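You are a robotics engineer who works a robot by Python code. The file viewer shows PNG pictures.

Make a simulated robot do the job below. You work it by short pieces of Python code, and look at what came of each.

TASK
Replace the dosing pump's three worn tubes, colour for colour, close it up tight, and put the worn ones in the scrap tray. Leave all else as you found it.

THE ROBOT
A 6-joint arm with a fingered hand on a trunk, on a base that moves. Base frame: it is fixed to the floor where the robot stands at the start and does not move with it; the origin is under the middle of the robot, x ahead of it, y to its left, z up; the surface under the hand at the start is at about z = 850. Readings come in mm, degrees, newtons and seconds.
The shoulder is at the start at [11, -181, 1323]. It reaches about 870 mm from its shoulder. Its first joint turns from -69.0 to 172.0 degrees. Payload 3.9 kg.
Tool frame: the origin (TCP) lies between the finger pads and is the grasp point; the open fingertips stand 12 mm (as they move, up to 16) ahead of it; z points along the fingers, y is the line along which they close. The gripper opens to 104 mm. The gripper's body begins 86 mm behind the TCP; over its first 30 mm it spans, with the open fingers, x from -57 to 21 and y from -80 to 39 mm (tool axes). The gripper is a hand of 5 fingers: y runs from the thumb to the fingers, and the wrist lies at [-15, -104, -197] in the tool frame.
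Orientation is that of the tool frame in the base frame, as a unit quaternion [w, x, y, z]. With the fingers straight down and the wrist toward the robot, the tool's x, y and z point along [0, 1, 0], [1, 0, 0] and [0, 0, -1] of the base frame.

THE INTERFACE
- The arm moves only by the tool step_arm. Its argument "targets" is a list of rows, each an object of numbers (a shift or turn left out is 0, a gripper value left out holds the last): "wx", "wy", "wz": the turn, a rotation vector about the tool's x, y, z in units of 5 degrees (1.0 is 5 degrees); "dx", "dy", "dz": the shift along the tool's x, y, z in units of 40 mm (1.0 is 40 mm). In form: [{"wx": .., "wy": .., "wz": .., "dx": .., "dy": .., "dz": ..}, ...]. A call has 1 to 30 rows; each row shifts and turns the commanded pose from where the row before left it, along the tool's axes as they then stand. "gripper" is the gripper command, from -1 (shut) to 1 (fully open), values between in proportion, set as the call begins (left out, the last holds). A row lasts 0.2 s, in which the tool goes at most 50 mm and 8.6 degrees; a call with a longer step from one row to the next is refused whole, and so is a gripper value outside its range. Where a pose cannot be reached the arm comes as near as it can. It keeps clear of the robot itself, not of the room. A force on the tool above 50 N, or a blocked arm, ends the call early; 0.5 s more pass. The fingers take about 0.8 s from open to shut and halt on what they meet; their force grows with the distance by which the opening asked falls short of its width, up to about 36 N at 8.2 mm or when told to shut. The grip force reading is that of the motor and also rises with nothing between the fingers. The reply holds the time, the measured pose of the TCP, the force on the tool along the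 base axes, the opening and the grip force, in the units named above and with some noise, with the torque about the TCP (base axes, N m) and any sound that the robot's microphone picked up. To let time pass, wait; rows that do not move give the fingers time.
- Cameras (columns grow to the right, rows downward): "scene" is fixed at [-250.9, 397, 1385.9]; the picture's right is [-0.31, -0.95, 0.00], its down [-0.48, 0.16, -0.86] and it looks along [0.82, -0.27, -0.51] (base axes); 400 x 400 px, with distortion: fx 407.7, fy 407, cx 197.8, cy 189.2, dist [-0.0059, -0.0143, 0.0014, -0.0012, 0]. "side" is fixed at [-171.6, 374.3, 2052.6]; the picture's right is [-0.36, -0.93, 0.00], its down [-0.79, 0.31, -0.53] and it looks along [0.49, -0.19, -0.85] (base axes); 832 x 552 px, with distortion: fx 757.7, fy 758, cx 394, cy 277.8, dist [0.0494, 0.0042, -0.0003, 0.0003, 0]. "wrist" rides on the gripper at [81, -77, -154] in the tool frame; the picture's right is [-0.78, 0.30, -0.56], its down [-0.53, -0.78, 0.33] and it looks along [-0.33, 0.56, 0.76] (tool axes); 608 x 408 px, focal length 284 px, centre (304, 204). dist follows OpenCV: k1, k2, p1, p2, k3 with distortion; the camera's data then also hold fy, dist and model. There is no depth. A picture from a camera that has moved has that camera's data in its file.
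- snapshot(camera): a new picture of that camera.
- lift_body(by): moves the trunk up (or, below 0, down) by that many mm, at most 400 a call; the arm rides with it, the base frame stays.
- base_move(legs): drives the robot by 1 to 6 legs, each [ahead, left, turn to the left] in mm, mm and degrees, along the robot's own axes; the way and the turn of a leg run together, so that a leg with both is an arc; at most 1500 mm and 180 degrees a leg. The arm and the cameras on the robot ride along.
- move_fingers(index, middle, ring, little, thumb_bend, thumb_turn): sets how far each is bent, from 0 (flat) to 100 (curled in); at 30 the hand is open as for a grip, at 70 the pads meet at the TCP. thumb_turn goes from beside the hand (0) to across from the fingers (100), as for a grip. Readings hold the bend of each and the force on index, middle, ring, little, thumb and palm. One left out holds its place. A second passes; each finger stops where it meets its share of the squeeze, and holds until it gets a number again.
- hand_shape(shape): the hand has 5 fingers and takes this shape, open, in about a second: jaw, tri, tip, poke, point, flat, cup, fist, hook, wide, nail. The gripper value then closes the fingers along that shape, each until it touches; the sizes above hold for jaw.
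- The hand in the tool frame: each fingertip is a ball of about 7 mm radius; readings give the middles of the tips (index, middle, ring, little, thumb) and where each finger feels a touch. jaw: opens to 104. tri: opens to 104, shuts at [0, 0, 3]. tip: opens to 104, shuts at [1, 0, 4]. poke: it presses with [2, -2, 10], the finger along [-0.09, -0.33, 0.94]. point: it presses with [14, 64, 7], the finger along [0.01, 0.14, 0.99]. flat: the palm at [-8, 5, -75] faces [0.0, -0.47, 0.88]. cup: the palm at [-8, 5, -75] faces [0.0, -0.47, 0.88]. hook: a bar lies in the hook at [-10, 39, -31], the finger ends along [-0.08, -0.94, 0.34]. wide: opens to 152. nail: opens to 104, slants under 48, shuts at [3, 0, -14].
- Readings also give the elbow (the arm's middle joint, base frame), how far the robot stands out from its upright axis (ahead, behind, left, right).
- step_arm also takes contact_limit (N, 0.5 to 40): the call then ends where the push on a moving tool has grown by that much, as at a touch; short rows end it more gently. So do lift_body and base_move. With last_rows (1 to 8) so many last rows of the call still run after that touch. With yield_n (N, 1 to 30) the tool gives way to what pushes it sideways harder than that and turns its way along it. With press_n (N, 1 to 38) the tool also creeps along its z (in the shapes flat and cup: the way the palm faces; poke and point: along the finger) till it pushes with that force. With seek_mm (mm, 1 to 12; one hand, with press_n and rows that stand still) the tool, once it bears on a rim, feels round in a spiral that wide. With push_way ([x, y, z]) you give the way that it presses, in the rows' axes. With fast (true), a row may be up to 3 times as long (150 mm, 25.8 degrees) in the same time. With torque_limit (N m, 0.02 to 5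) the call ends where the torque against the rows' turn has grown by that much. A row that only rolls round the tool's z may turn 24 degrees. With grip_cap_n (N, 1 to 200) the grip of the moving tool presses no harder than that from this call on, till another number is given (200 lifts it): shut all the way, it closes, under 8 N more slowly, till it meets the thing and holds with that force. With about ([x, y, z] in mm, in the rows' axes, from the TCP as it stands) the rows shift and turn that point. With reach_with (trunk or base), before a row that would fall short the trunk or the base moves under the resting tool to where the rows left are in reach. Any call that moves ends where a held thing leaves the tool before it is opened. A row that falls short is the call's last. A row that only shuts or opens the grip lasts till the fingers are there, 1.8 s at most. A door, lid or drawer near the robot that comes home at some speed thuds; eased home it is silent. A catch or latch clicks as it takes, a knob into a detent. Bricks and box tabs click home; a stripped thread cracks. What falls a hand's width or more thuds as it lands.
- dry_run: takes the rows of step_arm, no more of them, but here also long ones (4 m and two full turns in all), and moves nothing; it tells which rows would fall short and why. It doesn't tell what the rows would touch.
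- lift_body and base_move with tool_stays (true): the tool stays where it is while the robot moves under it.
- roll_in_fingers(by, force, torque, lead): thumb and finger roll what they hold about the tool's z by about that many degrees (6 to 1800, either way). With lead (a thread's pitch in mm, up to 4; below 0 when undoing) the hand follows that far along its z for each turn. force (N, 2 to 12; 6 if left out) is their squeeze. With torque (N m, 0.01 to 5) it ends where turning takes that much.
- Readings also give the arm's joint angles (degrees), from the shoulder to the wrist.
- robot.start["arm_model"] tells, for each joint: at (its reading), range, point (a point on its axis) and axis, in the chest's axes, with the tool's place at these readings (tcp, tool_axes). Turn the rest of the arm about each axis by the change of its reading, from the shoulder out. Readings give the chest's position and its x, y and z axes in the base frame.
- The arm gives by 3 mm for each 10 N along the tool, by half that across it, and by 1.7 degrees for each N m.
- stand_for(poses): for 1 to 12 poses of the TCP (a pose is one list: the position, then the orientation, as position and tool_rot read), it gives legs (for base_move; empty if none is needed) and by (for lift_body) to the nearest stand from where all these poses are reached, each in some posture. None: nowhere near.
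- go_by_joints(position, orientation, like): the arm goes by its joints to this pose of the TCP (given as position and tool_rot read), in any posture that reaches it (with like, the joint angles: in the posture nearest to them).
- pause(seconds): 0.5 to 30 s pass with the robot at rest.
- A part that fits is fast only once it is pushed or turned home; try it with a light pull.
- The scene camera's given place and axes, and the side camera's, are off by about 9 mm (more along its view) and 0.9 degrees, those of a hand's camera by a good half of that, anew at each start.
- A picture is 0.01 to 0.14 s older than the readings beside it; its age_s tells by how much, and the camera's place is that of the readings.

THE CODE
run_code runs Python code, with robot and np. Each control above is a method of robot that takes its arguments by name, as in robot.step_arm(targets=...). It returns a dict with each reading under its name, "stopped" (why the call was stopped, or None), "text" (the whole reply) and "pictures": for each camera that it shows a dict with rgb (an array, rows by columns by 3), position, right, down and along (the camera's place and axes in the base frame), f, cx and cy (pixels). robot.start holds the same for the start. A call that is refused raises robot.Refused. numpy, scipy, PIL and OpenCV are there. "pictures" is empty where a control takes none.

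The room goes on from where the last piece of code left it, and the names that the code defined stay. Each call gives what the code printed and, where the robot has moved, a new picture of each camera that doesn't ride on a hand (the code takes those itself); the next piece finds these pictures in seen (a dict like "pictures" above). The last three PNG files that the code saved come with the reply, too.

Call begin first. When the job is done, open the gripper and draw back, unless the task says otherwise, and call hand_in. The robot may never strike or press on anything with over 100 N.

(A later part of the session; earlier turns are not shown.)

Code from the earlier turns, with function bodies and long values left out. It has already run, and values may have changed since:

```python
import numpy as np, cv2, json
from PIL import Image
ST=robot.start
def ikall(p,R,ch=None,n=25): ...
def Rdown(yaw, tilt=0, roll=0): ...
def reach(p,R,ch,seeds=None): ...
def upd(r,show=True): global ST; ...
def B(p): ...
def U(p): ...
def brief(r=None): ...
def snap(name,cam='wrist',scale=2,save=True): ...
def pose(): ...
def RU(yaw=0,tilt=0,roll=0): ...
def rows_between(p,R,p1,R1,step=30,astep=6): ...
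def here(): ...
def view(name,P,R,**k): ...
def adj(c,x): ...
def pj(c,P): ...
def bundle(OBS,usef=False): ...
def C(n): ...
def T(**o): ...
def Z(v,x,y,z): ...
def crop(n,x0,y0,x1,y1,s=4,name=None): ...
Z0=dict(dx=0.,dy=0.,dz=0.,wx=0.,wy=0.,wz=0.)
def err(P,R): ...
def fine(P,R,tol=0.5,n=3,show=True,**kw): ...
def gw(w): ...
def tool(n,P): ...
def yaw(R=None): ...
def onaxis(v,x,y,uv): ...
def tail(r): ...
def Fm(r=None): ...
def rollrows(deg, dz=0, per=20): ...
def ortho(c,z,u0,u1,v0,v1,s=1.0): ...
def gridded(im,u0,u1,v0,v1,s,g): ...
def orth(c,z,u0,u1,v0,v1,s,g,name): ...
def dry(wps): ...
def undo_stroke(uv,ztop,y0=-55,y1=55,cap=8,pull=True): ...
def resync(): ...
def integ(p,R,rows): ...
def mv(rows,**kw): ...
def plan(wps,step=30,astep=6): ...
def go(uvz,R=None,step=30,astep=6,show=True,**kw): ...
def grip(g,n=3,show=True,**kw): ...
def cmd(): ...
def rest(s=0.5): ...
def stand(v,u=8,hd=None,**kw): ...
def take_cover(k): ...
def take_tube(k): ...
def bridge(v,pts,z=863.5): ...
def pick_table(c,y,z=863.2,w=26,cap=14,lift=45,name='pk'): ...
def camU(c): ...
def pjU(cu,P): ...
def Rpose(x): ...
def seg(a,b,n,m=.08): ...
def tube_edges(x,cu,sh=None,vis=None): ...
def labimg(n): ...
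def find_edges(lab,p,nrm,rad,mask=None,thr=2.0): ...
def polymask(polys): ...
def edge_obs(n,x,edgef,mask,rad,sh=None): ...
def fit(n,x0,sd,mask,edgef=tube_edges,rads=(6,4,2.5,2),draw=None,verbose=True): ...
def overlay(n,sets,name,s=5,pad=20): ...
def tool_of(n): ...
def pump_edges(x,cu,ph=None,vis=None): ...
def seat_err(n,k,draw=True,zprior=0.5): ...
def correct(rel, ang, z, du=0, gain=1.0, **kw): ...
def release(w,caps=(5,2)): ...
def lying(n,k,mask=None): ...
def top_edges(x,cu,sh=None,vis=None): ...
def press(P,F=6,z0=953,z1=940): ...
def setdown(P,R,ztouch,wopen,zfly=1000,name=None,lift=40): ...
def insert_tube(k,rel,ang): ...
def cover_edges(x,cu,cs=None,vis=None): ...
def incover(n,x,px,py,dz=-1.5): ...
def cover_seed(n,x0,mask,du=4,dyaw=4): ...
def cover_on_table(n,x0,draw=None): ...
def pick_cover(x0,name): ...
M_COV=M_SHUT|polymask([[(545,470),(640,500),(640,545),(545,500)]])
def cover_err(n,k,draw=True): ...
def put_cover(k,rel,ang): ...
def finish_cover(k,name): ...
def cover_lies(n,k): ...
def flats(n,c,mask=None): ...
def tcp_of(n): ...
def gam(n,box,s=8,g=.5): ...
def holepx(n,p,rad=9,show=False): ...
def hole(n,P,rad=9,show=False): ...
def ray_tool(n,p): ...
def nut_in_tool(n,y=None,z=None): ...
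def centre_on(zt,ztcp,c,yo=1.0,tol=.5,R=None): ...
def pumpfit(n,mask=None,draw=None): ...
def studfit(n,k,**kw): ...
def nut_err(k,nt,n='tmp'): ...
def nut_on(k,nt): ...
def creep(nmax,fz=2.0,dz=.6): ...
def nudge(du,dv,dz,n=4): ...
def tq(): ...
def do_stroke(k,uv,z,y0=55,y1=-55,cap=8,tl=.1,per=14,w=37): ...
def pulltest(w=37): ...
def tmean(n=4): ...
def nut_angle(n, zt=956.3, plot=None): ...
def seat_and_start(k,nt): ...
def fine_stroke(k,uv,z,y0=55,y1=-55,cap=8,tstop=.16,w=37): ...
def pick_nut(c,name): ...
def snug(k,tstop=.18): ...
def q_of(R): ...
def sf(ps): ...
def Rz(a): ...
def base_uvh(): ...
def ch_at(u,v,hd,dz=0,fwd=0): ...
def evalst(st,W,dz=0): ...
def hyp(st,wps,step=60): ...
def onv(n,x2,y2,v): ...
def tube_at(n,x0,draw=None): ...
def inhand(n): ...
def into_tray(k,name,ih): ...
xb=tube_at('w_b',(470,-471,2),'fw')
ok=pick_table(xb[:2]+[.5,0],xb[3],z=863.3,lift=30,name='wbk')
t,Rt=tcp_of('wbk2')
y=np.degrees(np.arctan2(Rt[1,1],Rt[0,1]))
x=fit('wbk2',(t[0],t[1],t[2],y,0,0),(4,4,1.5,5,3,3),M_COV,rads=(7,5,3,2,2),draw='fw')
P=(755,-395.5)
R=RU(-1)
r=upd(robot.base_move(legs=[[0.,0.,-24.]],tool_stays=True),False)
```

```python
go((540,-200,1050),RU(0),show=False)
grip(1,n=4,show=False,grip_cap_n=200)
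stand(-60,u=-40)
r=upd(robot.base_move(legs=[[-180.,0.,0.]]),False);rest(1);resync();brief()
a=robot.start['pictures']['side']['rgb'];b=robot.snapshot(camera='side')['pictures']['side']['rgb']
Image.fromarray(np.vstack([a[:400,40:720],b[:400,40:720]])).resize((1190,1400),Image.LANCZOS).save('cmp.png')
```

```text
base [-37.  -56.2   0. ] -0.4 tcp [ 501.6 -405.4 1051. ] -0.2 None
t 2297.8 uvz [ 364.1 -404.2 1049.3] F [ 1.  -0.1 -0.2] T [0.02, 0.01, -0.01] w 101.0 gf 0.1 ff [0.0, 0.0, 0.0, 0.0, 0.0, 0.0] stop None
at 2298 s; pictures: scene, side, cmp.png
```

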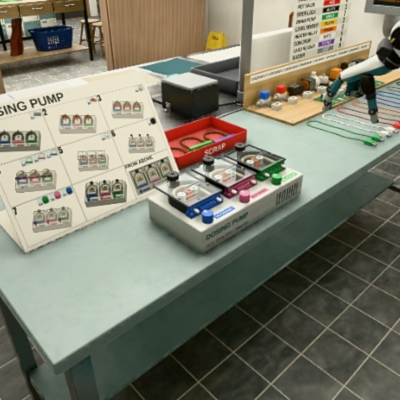

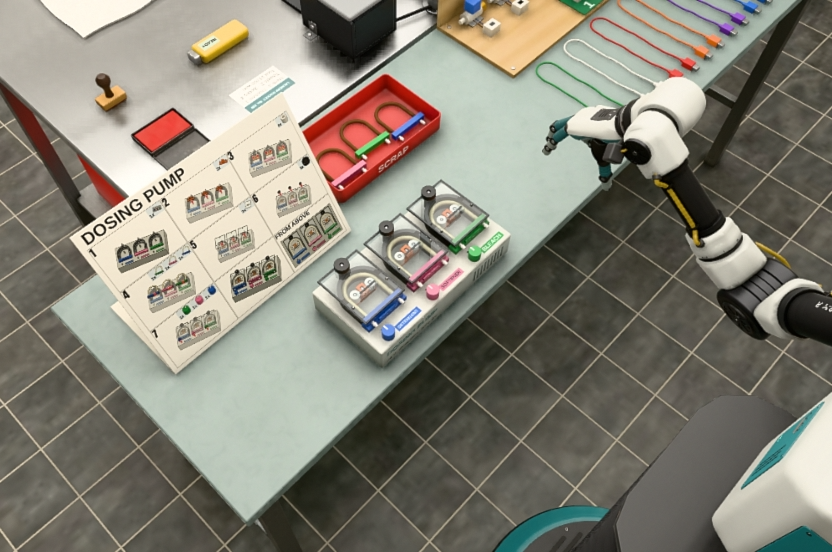

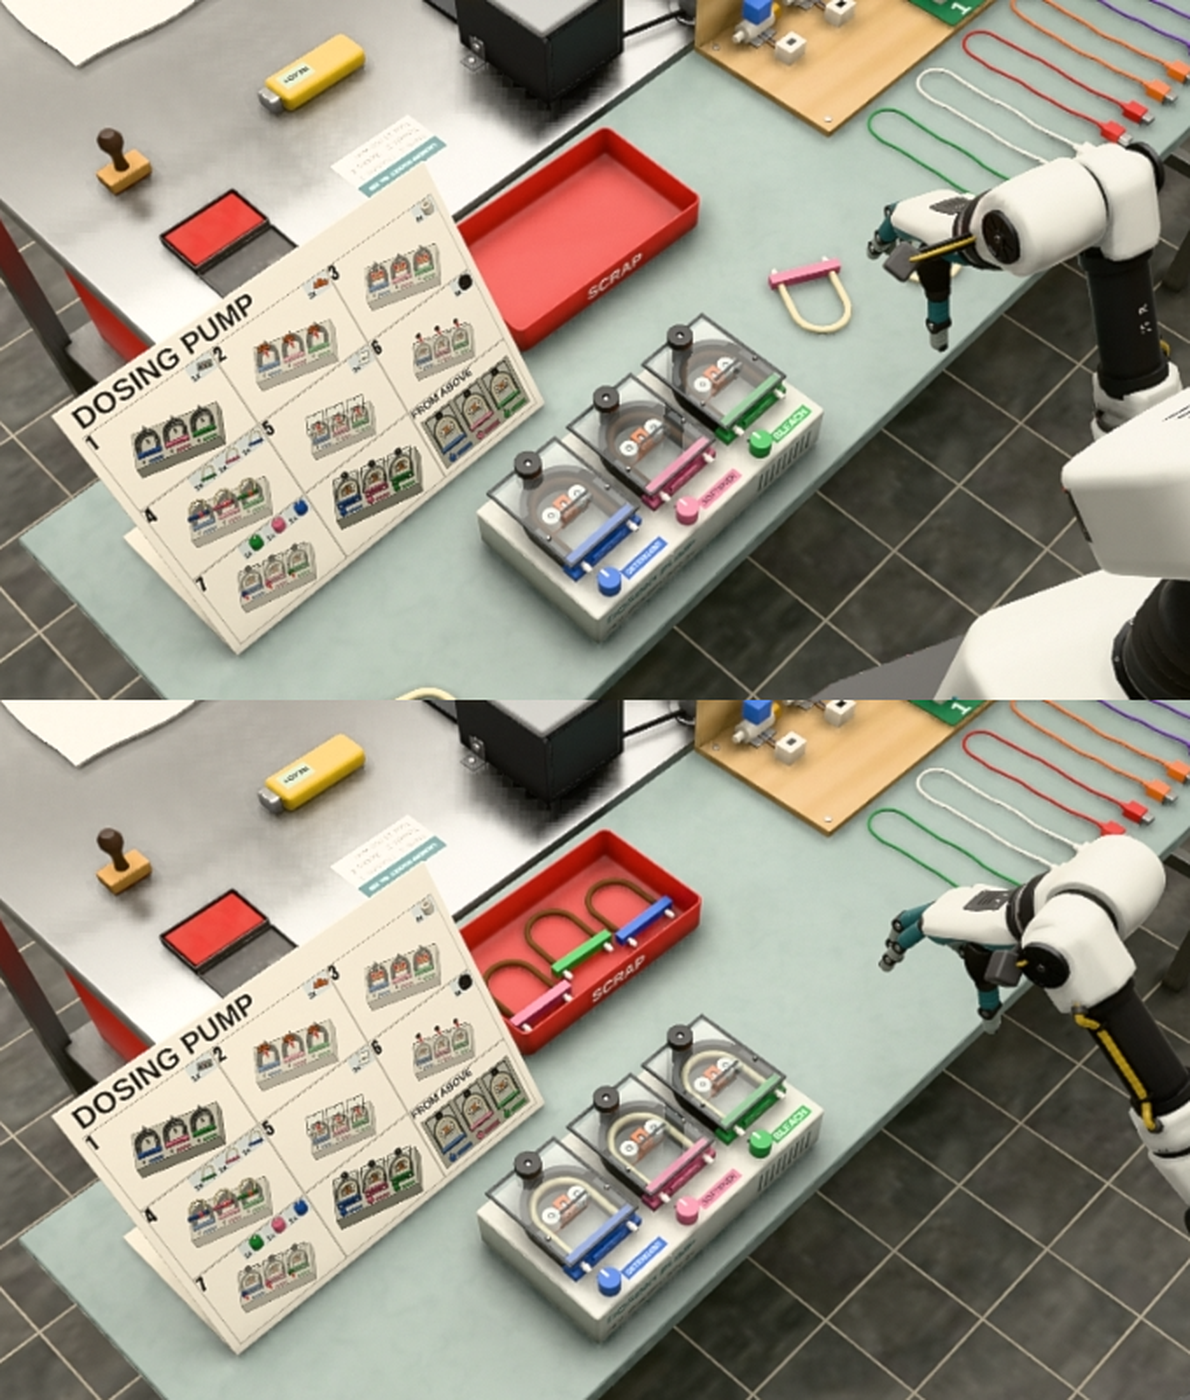

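Request:
hand_in()

```text
Handed in.
```

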